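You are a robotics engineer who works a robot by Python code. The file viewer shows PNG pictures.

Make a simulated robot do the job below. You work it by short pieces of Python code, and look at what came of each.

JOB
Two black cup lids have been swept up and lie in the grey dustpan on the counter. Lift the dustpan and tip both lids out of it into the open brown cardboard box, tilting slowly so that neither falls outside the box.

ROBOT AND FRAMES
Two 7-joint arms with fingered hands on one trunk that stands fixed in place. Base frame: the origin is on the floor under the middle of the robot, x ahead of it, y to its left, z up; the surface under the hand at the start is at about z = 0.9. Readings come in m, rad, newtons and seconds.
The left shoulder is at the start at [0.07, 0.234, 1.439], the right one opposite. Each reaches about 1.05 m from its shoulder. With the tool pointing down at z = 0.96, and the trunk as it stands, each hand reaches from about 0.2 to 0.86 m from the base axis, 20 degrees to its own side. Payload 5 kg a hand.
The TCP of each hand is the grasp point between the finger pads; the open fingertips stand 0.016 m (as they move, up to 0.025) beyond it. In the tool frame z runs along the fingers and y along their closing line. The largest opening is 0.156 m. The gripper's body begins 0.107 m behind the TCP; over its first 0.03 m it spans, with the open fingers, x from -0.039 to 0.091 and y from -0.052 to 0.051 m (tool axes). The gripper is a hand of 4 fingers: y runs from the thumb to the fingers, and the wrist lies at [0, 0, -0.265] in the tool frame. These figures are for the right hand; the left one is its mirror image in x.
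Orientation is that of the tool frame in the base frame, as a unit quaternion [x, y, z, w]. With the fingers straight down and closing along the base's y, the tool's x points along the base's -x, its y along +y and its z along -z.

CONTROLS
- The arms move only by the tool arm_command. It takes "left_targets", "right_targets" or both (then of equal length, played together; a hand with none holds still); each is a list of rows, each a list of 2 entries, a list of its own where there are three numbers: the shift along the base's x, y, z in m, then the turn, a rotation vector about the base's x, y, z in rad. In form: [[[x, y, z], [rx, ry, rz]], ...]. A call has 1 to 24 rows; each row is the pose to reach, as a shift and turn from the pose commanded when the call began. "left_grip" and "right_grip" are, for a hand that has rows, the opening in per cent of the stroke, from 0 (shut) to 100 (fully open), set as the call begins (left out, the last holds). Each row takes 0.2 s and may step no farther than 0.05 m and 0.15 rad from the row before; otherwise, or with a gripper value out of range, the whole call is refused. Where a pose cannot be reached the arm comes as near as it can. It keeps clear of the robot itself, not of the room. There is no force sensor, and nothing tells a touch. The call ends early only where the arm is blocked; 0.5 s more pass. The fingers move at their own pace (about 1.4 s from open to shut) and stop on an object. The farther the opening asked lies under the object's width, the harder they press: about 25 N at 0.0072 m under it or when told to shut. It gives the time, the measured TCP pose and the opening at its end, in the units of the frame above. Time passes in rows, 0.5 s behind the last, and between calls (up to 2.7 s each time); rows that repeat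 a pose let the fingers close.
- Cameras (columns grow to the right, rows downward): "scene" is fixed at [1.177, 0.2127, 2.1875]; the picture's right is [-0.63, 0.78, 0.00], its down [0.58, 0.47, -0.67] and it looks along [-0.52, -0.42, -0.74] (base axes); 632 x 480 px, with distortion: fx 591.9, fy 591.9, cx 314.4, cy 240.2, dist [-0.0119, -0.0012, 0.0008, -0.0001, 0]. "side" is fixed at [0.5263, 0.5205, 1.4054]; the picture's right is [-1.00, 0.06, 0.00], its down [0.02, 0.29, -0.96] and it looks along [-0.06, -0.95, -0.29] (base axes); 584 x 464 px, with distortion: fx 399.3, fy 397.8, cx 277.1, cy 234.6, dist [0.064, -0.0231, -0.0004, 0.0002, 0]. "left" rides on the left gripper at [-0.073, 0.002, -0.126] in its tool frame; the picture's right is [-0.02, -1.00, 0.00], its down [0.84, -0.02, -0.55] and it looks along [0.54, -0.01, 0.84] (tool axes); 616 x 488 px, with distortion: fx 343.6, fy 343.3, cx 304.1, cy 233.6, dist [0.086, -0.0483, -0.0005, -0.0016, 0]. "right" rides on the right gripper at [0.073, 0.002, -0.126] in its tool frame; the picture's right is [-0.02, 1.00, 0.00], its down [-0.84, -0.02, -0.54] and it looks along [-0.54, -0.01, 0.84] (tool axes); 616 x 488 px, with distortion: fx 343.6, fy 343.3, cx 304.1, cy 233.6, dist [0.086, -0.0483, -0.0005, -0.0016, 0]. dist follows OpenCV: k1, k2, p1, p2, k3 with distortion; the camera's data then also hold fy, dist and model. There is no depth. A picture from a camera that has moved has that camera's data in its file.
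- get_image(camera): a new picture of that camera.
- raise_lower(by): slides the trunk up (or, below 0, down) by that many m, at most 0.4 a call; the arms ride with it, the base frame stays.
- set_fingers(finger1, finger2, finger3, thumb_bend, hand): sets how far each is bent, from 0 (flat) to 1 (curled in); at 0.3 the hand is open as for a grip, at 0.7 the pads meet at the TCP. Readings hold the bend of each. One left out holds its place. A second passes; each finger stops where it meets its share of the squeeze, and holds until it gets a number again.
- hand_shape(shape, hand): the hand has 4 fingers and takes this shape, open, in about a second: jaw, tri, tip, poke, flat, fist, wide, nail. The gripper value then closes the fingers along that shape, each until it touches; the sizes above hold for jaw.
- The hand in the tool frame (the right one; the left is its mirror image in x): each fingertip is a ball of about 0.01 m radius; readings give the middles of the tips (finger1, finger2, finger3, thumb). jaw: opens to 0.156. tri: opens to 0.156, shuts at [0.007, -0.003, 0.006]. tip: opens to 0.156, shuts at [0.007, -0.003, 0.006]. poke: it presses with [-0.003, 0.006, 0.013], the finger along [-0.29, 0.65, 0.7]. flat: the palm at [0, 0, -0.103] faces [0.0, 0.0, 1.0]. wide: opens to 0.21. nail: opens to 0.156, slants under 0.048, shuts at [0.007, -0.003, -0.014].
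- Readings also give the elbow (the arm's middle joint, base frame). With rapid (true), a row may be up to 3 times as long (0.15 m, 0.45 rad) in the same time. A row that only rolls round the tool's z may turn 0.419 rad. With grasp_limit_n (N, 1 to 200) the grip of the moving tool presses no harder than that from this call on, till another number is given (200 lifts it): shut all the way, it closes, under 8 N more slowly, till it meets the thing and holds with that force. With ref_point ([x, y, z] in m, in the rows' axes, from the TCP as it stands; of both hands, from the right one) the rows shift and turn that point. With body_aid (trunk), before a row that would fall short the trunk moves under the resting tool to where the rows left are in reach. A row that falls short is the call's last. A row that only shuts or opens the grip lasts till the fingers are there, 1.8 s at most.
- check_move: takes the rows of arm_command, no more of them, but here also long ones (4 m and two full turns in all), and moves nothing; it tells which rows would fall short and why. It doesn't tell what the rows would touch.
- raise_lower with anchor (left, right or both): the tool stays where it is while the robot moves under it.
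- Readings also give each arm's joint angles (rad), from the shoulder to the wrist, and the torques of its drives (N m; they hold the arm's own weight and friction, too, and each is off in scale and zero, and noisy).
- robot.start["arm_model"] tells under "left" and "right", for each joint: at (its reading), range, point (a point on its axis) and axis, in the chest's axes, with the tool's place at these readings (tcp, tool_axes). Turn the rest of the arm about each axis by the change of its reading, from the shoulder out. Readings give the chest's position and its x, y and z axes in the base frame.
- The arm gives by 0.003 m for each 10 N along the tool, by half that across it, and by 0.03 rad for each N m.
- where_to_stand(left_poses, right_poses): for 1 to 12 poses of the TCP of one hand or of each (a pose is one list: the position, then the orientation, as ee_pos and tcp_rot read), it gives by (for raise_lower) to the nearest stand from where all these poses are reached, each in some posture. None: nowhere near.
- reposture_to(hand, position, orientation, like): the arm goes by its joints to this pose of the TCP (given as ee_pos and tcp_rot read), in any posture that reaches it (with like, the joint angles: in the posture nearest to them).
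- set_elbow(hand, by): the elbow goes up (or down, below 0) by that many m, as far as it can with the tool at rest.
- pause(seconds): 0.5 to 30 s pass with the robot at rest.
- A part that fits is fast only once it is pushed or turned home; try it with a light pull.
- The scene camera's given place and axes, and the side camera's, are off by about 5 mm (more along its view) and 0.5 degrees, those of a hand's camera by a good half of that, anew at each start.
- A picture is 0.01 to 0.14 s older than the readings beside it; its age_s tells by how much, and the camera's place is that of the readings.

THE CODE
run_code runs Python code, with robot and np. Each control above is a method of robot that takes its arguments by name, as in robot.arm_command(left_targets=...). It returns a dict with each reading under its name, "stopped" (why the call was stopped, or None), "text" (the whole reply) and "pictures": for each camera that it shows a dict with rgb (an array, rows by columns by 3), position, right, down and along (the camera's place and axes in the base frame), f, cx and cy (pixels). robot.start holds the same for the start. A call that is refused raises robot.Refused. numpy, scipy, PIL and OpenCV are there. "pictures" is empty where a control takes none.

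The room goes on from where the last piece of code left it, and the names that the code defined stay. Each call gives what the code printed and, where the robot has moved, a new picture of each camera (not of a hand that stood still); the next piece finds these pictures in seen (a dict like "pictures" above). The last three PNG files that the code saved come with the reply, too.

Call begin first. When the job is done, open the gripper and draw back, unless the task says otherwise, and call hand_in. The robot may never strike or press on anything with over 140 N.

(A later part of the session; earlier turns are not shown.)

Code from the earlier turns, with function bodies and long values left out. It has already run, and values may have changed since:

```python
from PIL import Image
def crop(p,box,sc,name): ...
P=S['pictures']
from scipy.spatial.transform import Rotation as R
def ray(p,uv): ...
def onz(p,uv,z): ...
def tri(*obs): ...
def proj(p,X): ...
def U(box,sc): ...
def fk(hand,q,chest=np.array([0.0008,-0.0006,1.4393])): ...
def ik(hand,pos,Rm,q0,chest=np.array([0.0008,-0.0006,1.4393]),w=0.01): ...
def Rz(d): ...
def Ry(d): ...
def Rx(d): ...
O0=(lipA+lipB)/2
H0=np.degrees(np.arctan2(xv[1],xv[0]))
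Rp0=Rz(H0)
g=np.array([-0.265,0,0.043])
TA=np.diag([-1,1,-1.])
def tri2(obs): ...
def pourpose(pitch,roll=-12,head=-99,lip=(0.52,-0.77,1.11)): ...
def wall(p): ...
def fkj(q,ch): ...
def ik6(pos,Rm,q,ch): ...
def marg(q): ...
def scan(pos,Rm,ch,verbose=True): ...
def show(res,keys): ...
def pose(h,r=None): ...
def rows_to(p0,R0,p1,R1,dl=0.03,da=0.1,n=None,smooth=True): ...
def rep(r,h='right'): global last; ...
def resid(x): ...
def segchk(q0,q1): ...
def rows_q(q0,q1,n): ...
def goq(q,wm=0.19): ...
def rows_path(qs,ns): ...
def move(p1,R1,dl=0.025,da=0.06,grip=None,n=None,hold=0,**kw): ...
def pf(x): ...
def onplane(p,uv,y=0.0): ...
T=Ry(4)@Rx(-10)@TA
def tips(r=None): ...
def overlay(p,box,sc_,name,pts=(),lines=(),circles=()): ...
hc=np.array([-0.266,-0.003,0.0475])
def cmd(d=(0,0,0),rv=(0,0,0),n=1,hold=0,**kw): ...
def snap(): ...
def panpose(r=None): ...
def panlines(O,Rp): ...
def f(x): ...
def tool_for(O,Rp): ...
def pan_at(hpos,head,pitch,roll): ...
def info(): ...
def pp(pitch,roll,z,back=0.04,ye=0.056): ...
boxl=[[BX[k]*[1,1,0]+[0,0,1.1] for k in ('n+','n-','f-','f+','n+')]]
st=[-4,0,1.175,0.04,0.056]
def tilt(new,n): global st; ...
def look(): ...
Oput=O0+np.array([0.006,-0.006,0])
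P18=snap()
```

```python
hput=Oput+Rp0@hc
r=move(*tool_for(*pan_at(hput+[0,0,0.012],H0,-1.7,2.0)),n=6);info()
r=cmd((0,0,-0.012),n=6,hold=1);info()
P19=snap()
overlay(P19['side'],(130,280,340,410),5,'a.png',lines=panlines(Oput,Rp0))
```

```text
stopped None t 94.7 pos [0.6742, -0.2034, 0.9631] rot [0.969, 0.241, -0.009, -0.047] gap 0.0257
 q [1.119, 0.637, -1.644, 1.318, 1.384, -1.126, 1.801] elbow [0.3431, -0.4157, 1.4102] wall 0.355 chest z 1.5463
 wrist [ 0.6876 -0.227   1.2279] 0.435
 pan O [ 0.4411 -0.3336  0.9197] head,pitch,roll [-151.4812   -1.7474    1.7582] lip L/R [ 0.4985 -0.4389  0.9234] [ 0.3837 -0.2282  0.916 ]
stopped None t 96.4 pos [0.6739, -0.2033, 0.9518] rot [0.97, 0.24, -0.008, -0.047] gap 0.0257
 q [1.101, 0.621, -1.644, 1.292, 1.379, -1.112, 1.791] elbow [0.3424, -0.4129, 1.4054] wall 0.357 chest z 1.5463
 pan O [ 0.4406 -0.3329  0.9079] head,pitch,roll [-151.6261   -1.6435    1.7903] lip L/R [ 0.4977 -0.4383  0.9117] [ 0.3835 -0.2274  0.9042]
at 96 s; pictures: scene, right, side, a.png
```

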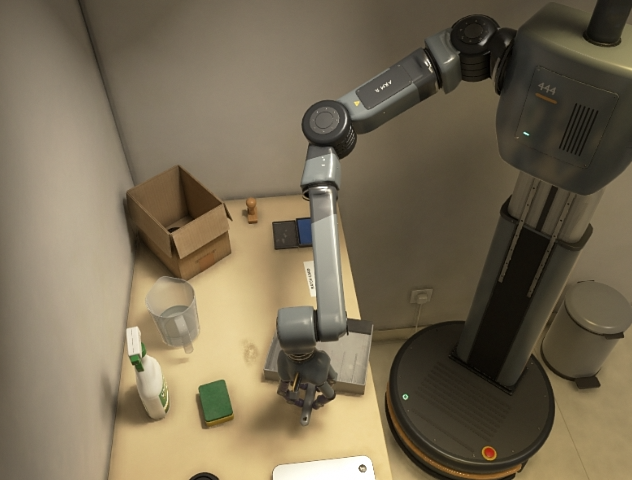

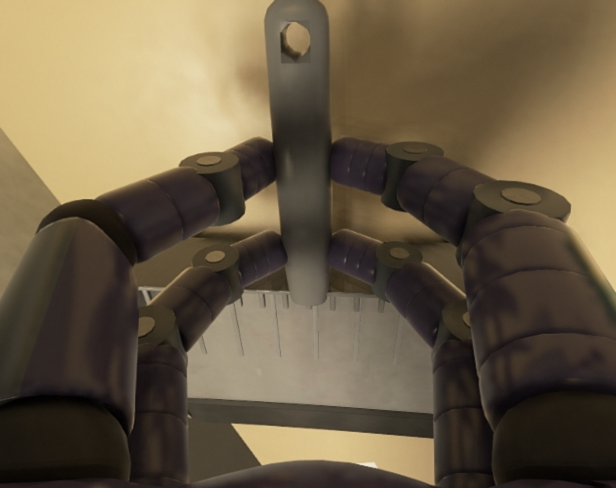

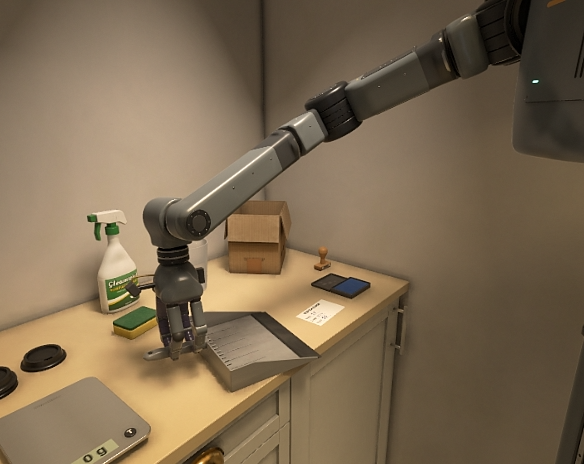

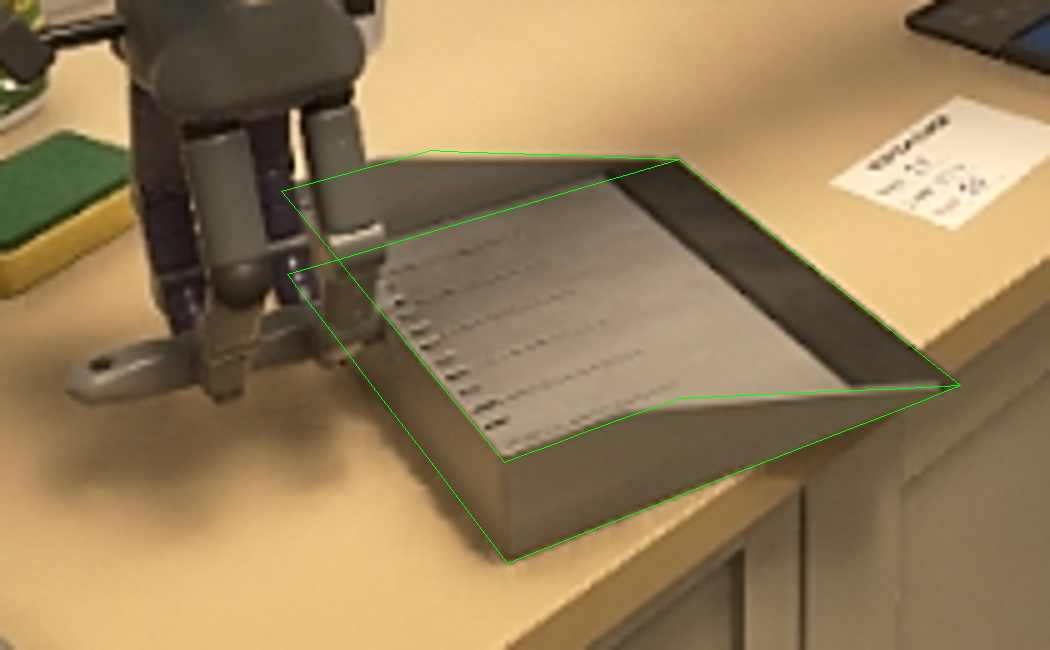

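```python
r=cmd((0,0,-0.001),hold=1)
r=cmd(hold=3,right_grip=38)
r=cmd((0,0,0.10),n=7)
r=move((0.68,-0.32,1.25),Rz(-145)@T,grip=100)
O,Rp=pourpose(25,-5,-128,(0.52,-0.79,1.19))
Tlook=Rx(-10)@TA
r=move(O+Rp@g,Rp@Tlook)
P20=snap()
print(P20['right']['position'])
crop(P20['right'],(220,270,616,488),3,'a.png')
```

```text
stopped None t 96.9 pos [0.6755, -0.2028, 0.9509] rot [0.97, 0.24, -0.009, -0.047] gap 0.0258
 q [1.101, 0.618, -1.644, 1.286, 1.379, -1.112, 1.789] elbow [0.3399, -0.4096, 1.4067] wall 0.357 chest z 1.5464
stopped None t 98.9 pos [0.6751, -0.2032, 0.9508] rot [0.97, 0.24, -0.007, -0.043] gap 0.0586
 q [1.101, 0.62, -1.648, 1.295, 1.368, -1.11, 1.799] elbow [0.3404, -0.4127, 1.4059] wall 0.355 chest z 1.5463
stopped None t 100.9 pos [0.6756, -0.2045, 1.05] rot [0.97, 0.24, -0.006, -0.043] gap 0.0586
 q [1.211, 0.735, -1.609, 1.494, 1.401, -1.243, 1.862] elbow [0.3335, -0.4463, 1.4476] wall 0.327 chest z 1.5511
stopped None t 103.8 pos [0.6793, -0.3178, 1.2512] rot [0.949, 0.302, 0.003, -0.093] gap 0.155
 q [1.405, 1.004, -1.417, 1.588, 1.66, -1.531, 1.529] elbow [0.283, -0.5127, 1.5206] wall 0.244 chest z 1.5511
 wrist [ 0.6923 -0.3646  1.5121] 0.335
stopped None t 107.4 pos [0.6026, -0.5775, 1.3463] rot [0.856, 0.45, 0.139, -0.211] gap 0.155
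 q [1.36, 1.344, -1.168, 1.253, 1.979, -1.724, 0.578] elbow [0.1811, -0.5686, 1.5421] wall 0.133 chest z 1.5533
 wrist [ 0.5893 -0.707   1.5793] 0.165
[ 0.6386 -0.5873  1.4879]
at 107 s; pictures: scene, right, side, a.png
```

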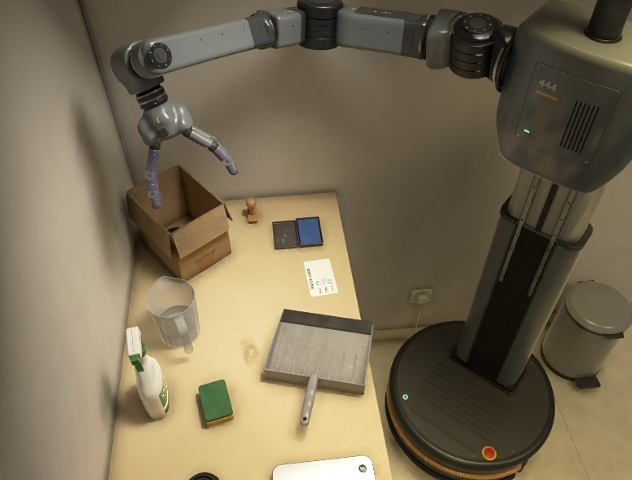

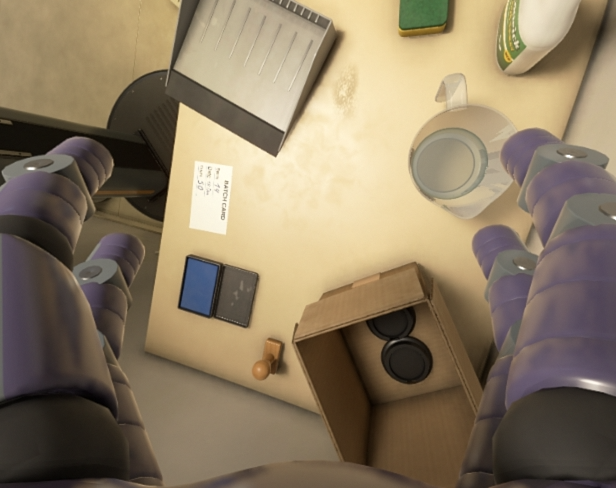

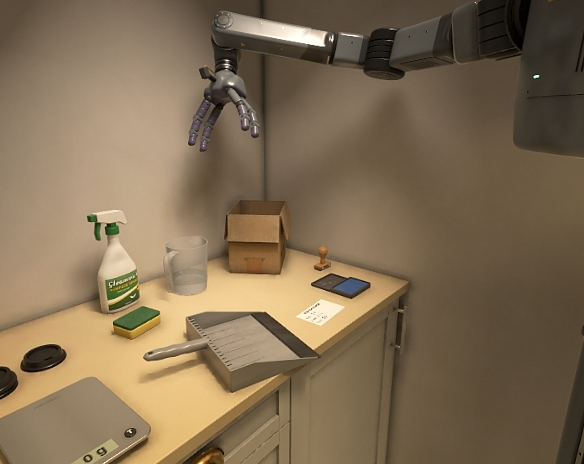

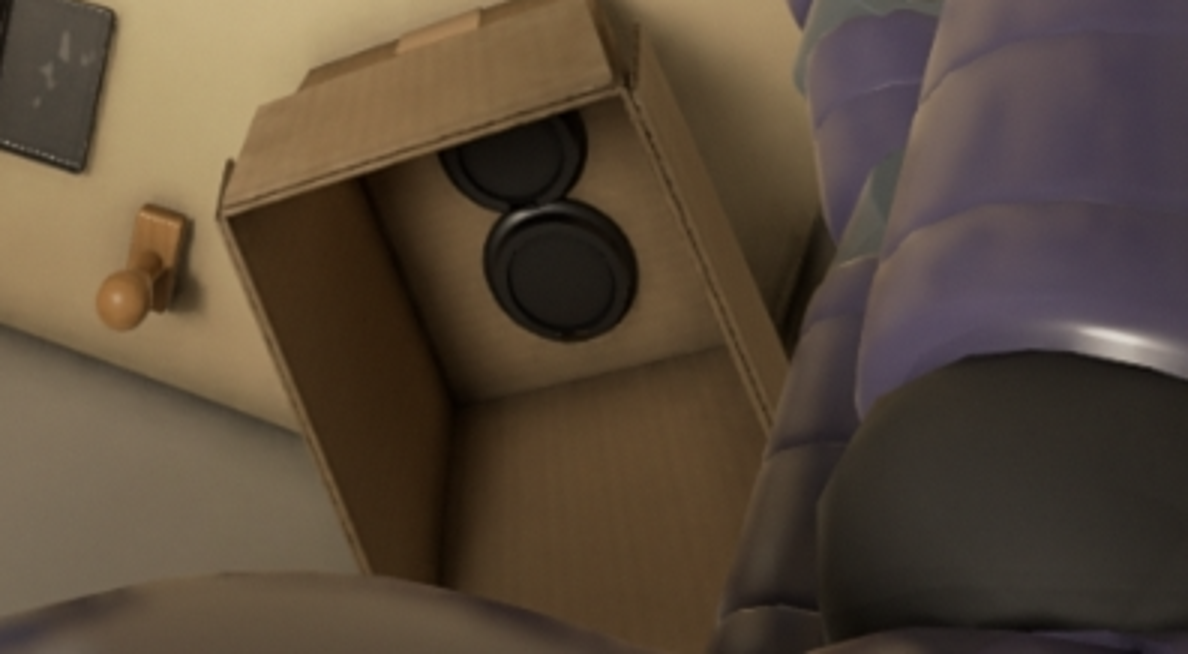

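```python
r=move((0.66,-0.24,1.32),Rp0@Tlook)
Pf=snap()
Image.fromarray(np.hstack([P['scene']['rgb'][150:480,100:400],Pf['scene']['rgb'][150:480,100:400]])).resize((1200,660),Image.BICUBIC).save('a.png')
Image.fromarray(np.vstack([P['side']['rgb'][190:464,0:420],Pf['side']['rgb'][190:464,0:420]])).resize((840,1096),Image.BICUBIC).save('b.png')
```

```text
stopped None t 111.3 pos [0.663, -0.24, 1.3209] rot [0.965, 0.245, -0.023, -0.085] gap 0.155
 q [1.492, 0.922, -1.386, 1.674, 1.709, -1.656, 1.838] elbow [0.3073, -0.497, 1.5403] wall 0.272 chest z 1.5534
 wrist [ 0.6846 -0.282   1.5813] 0.398
at 111 s; pictures: scene, right, side, a.png, b.png
```

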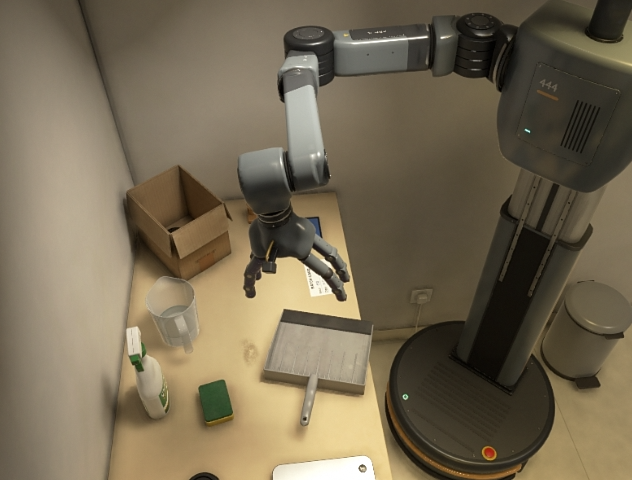

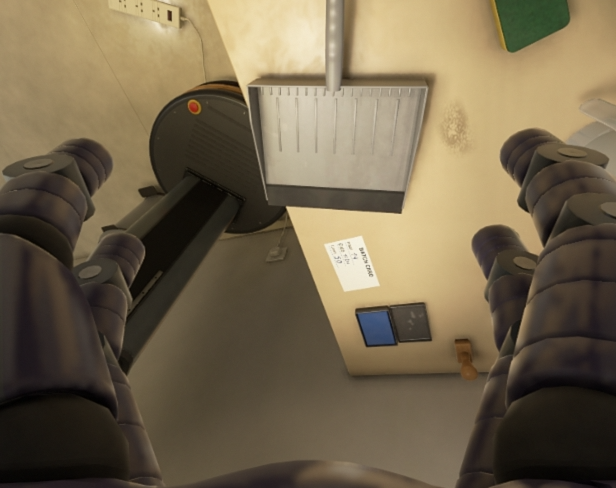

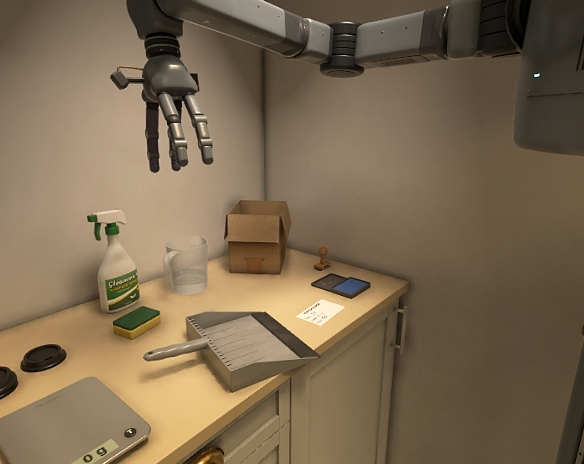

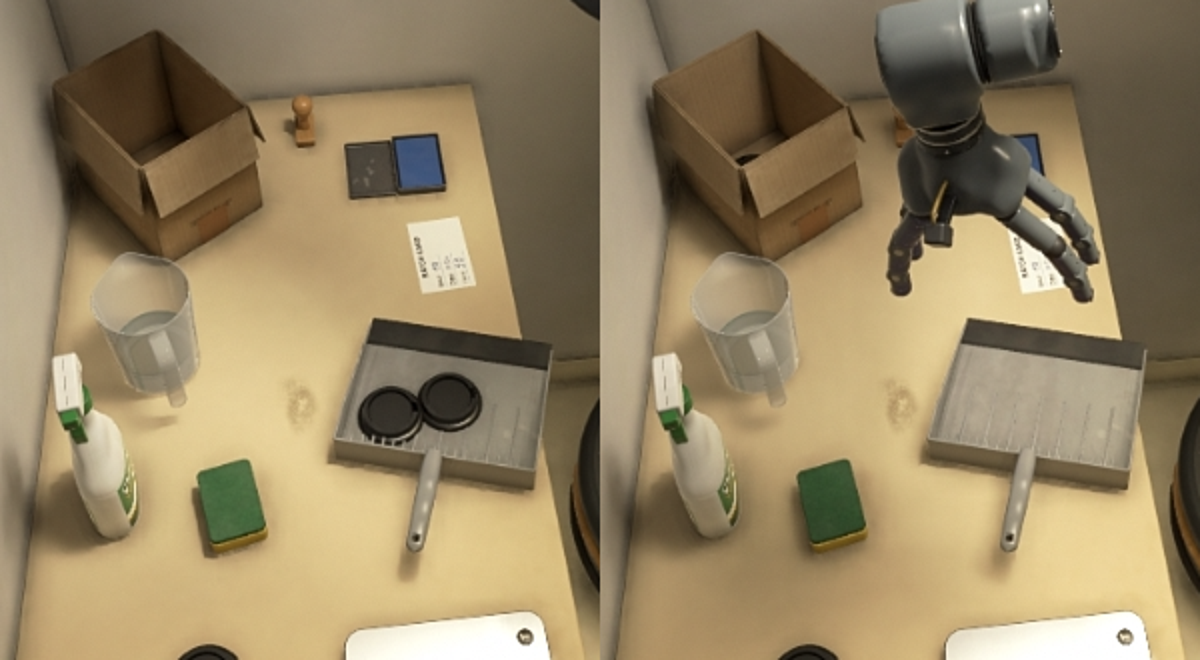

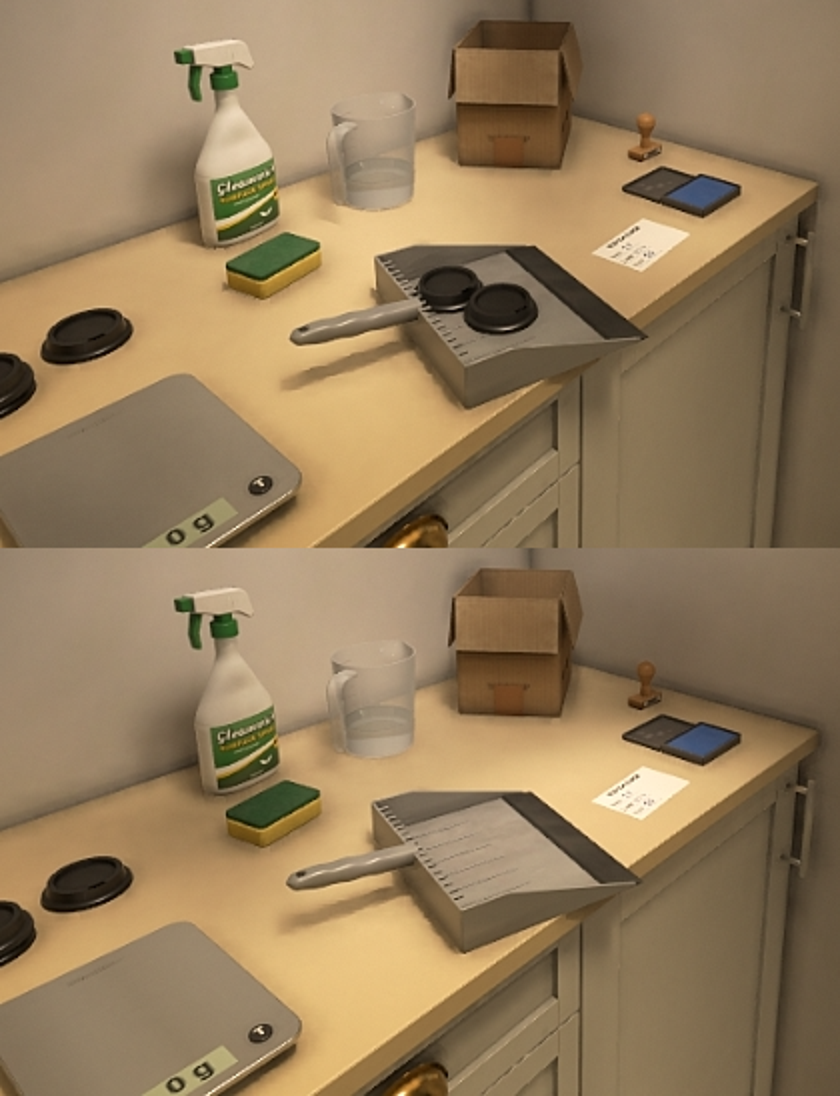

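Request:
hand_in()

```text
Handed in.
```

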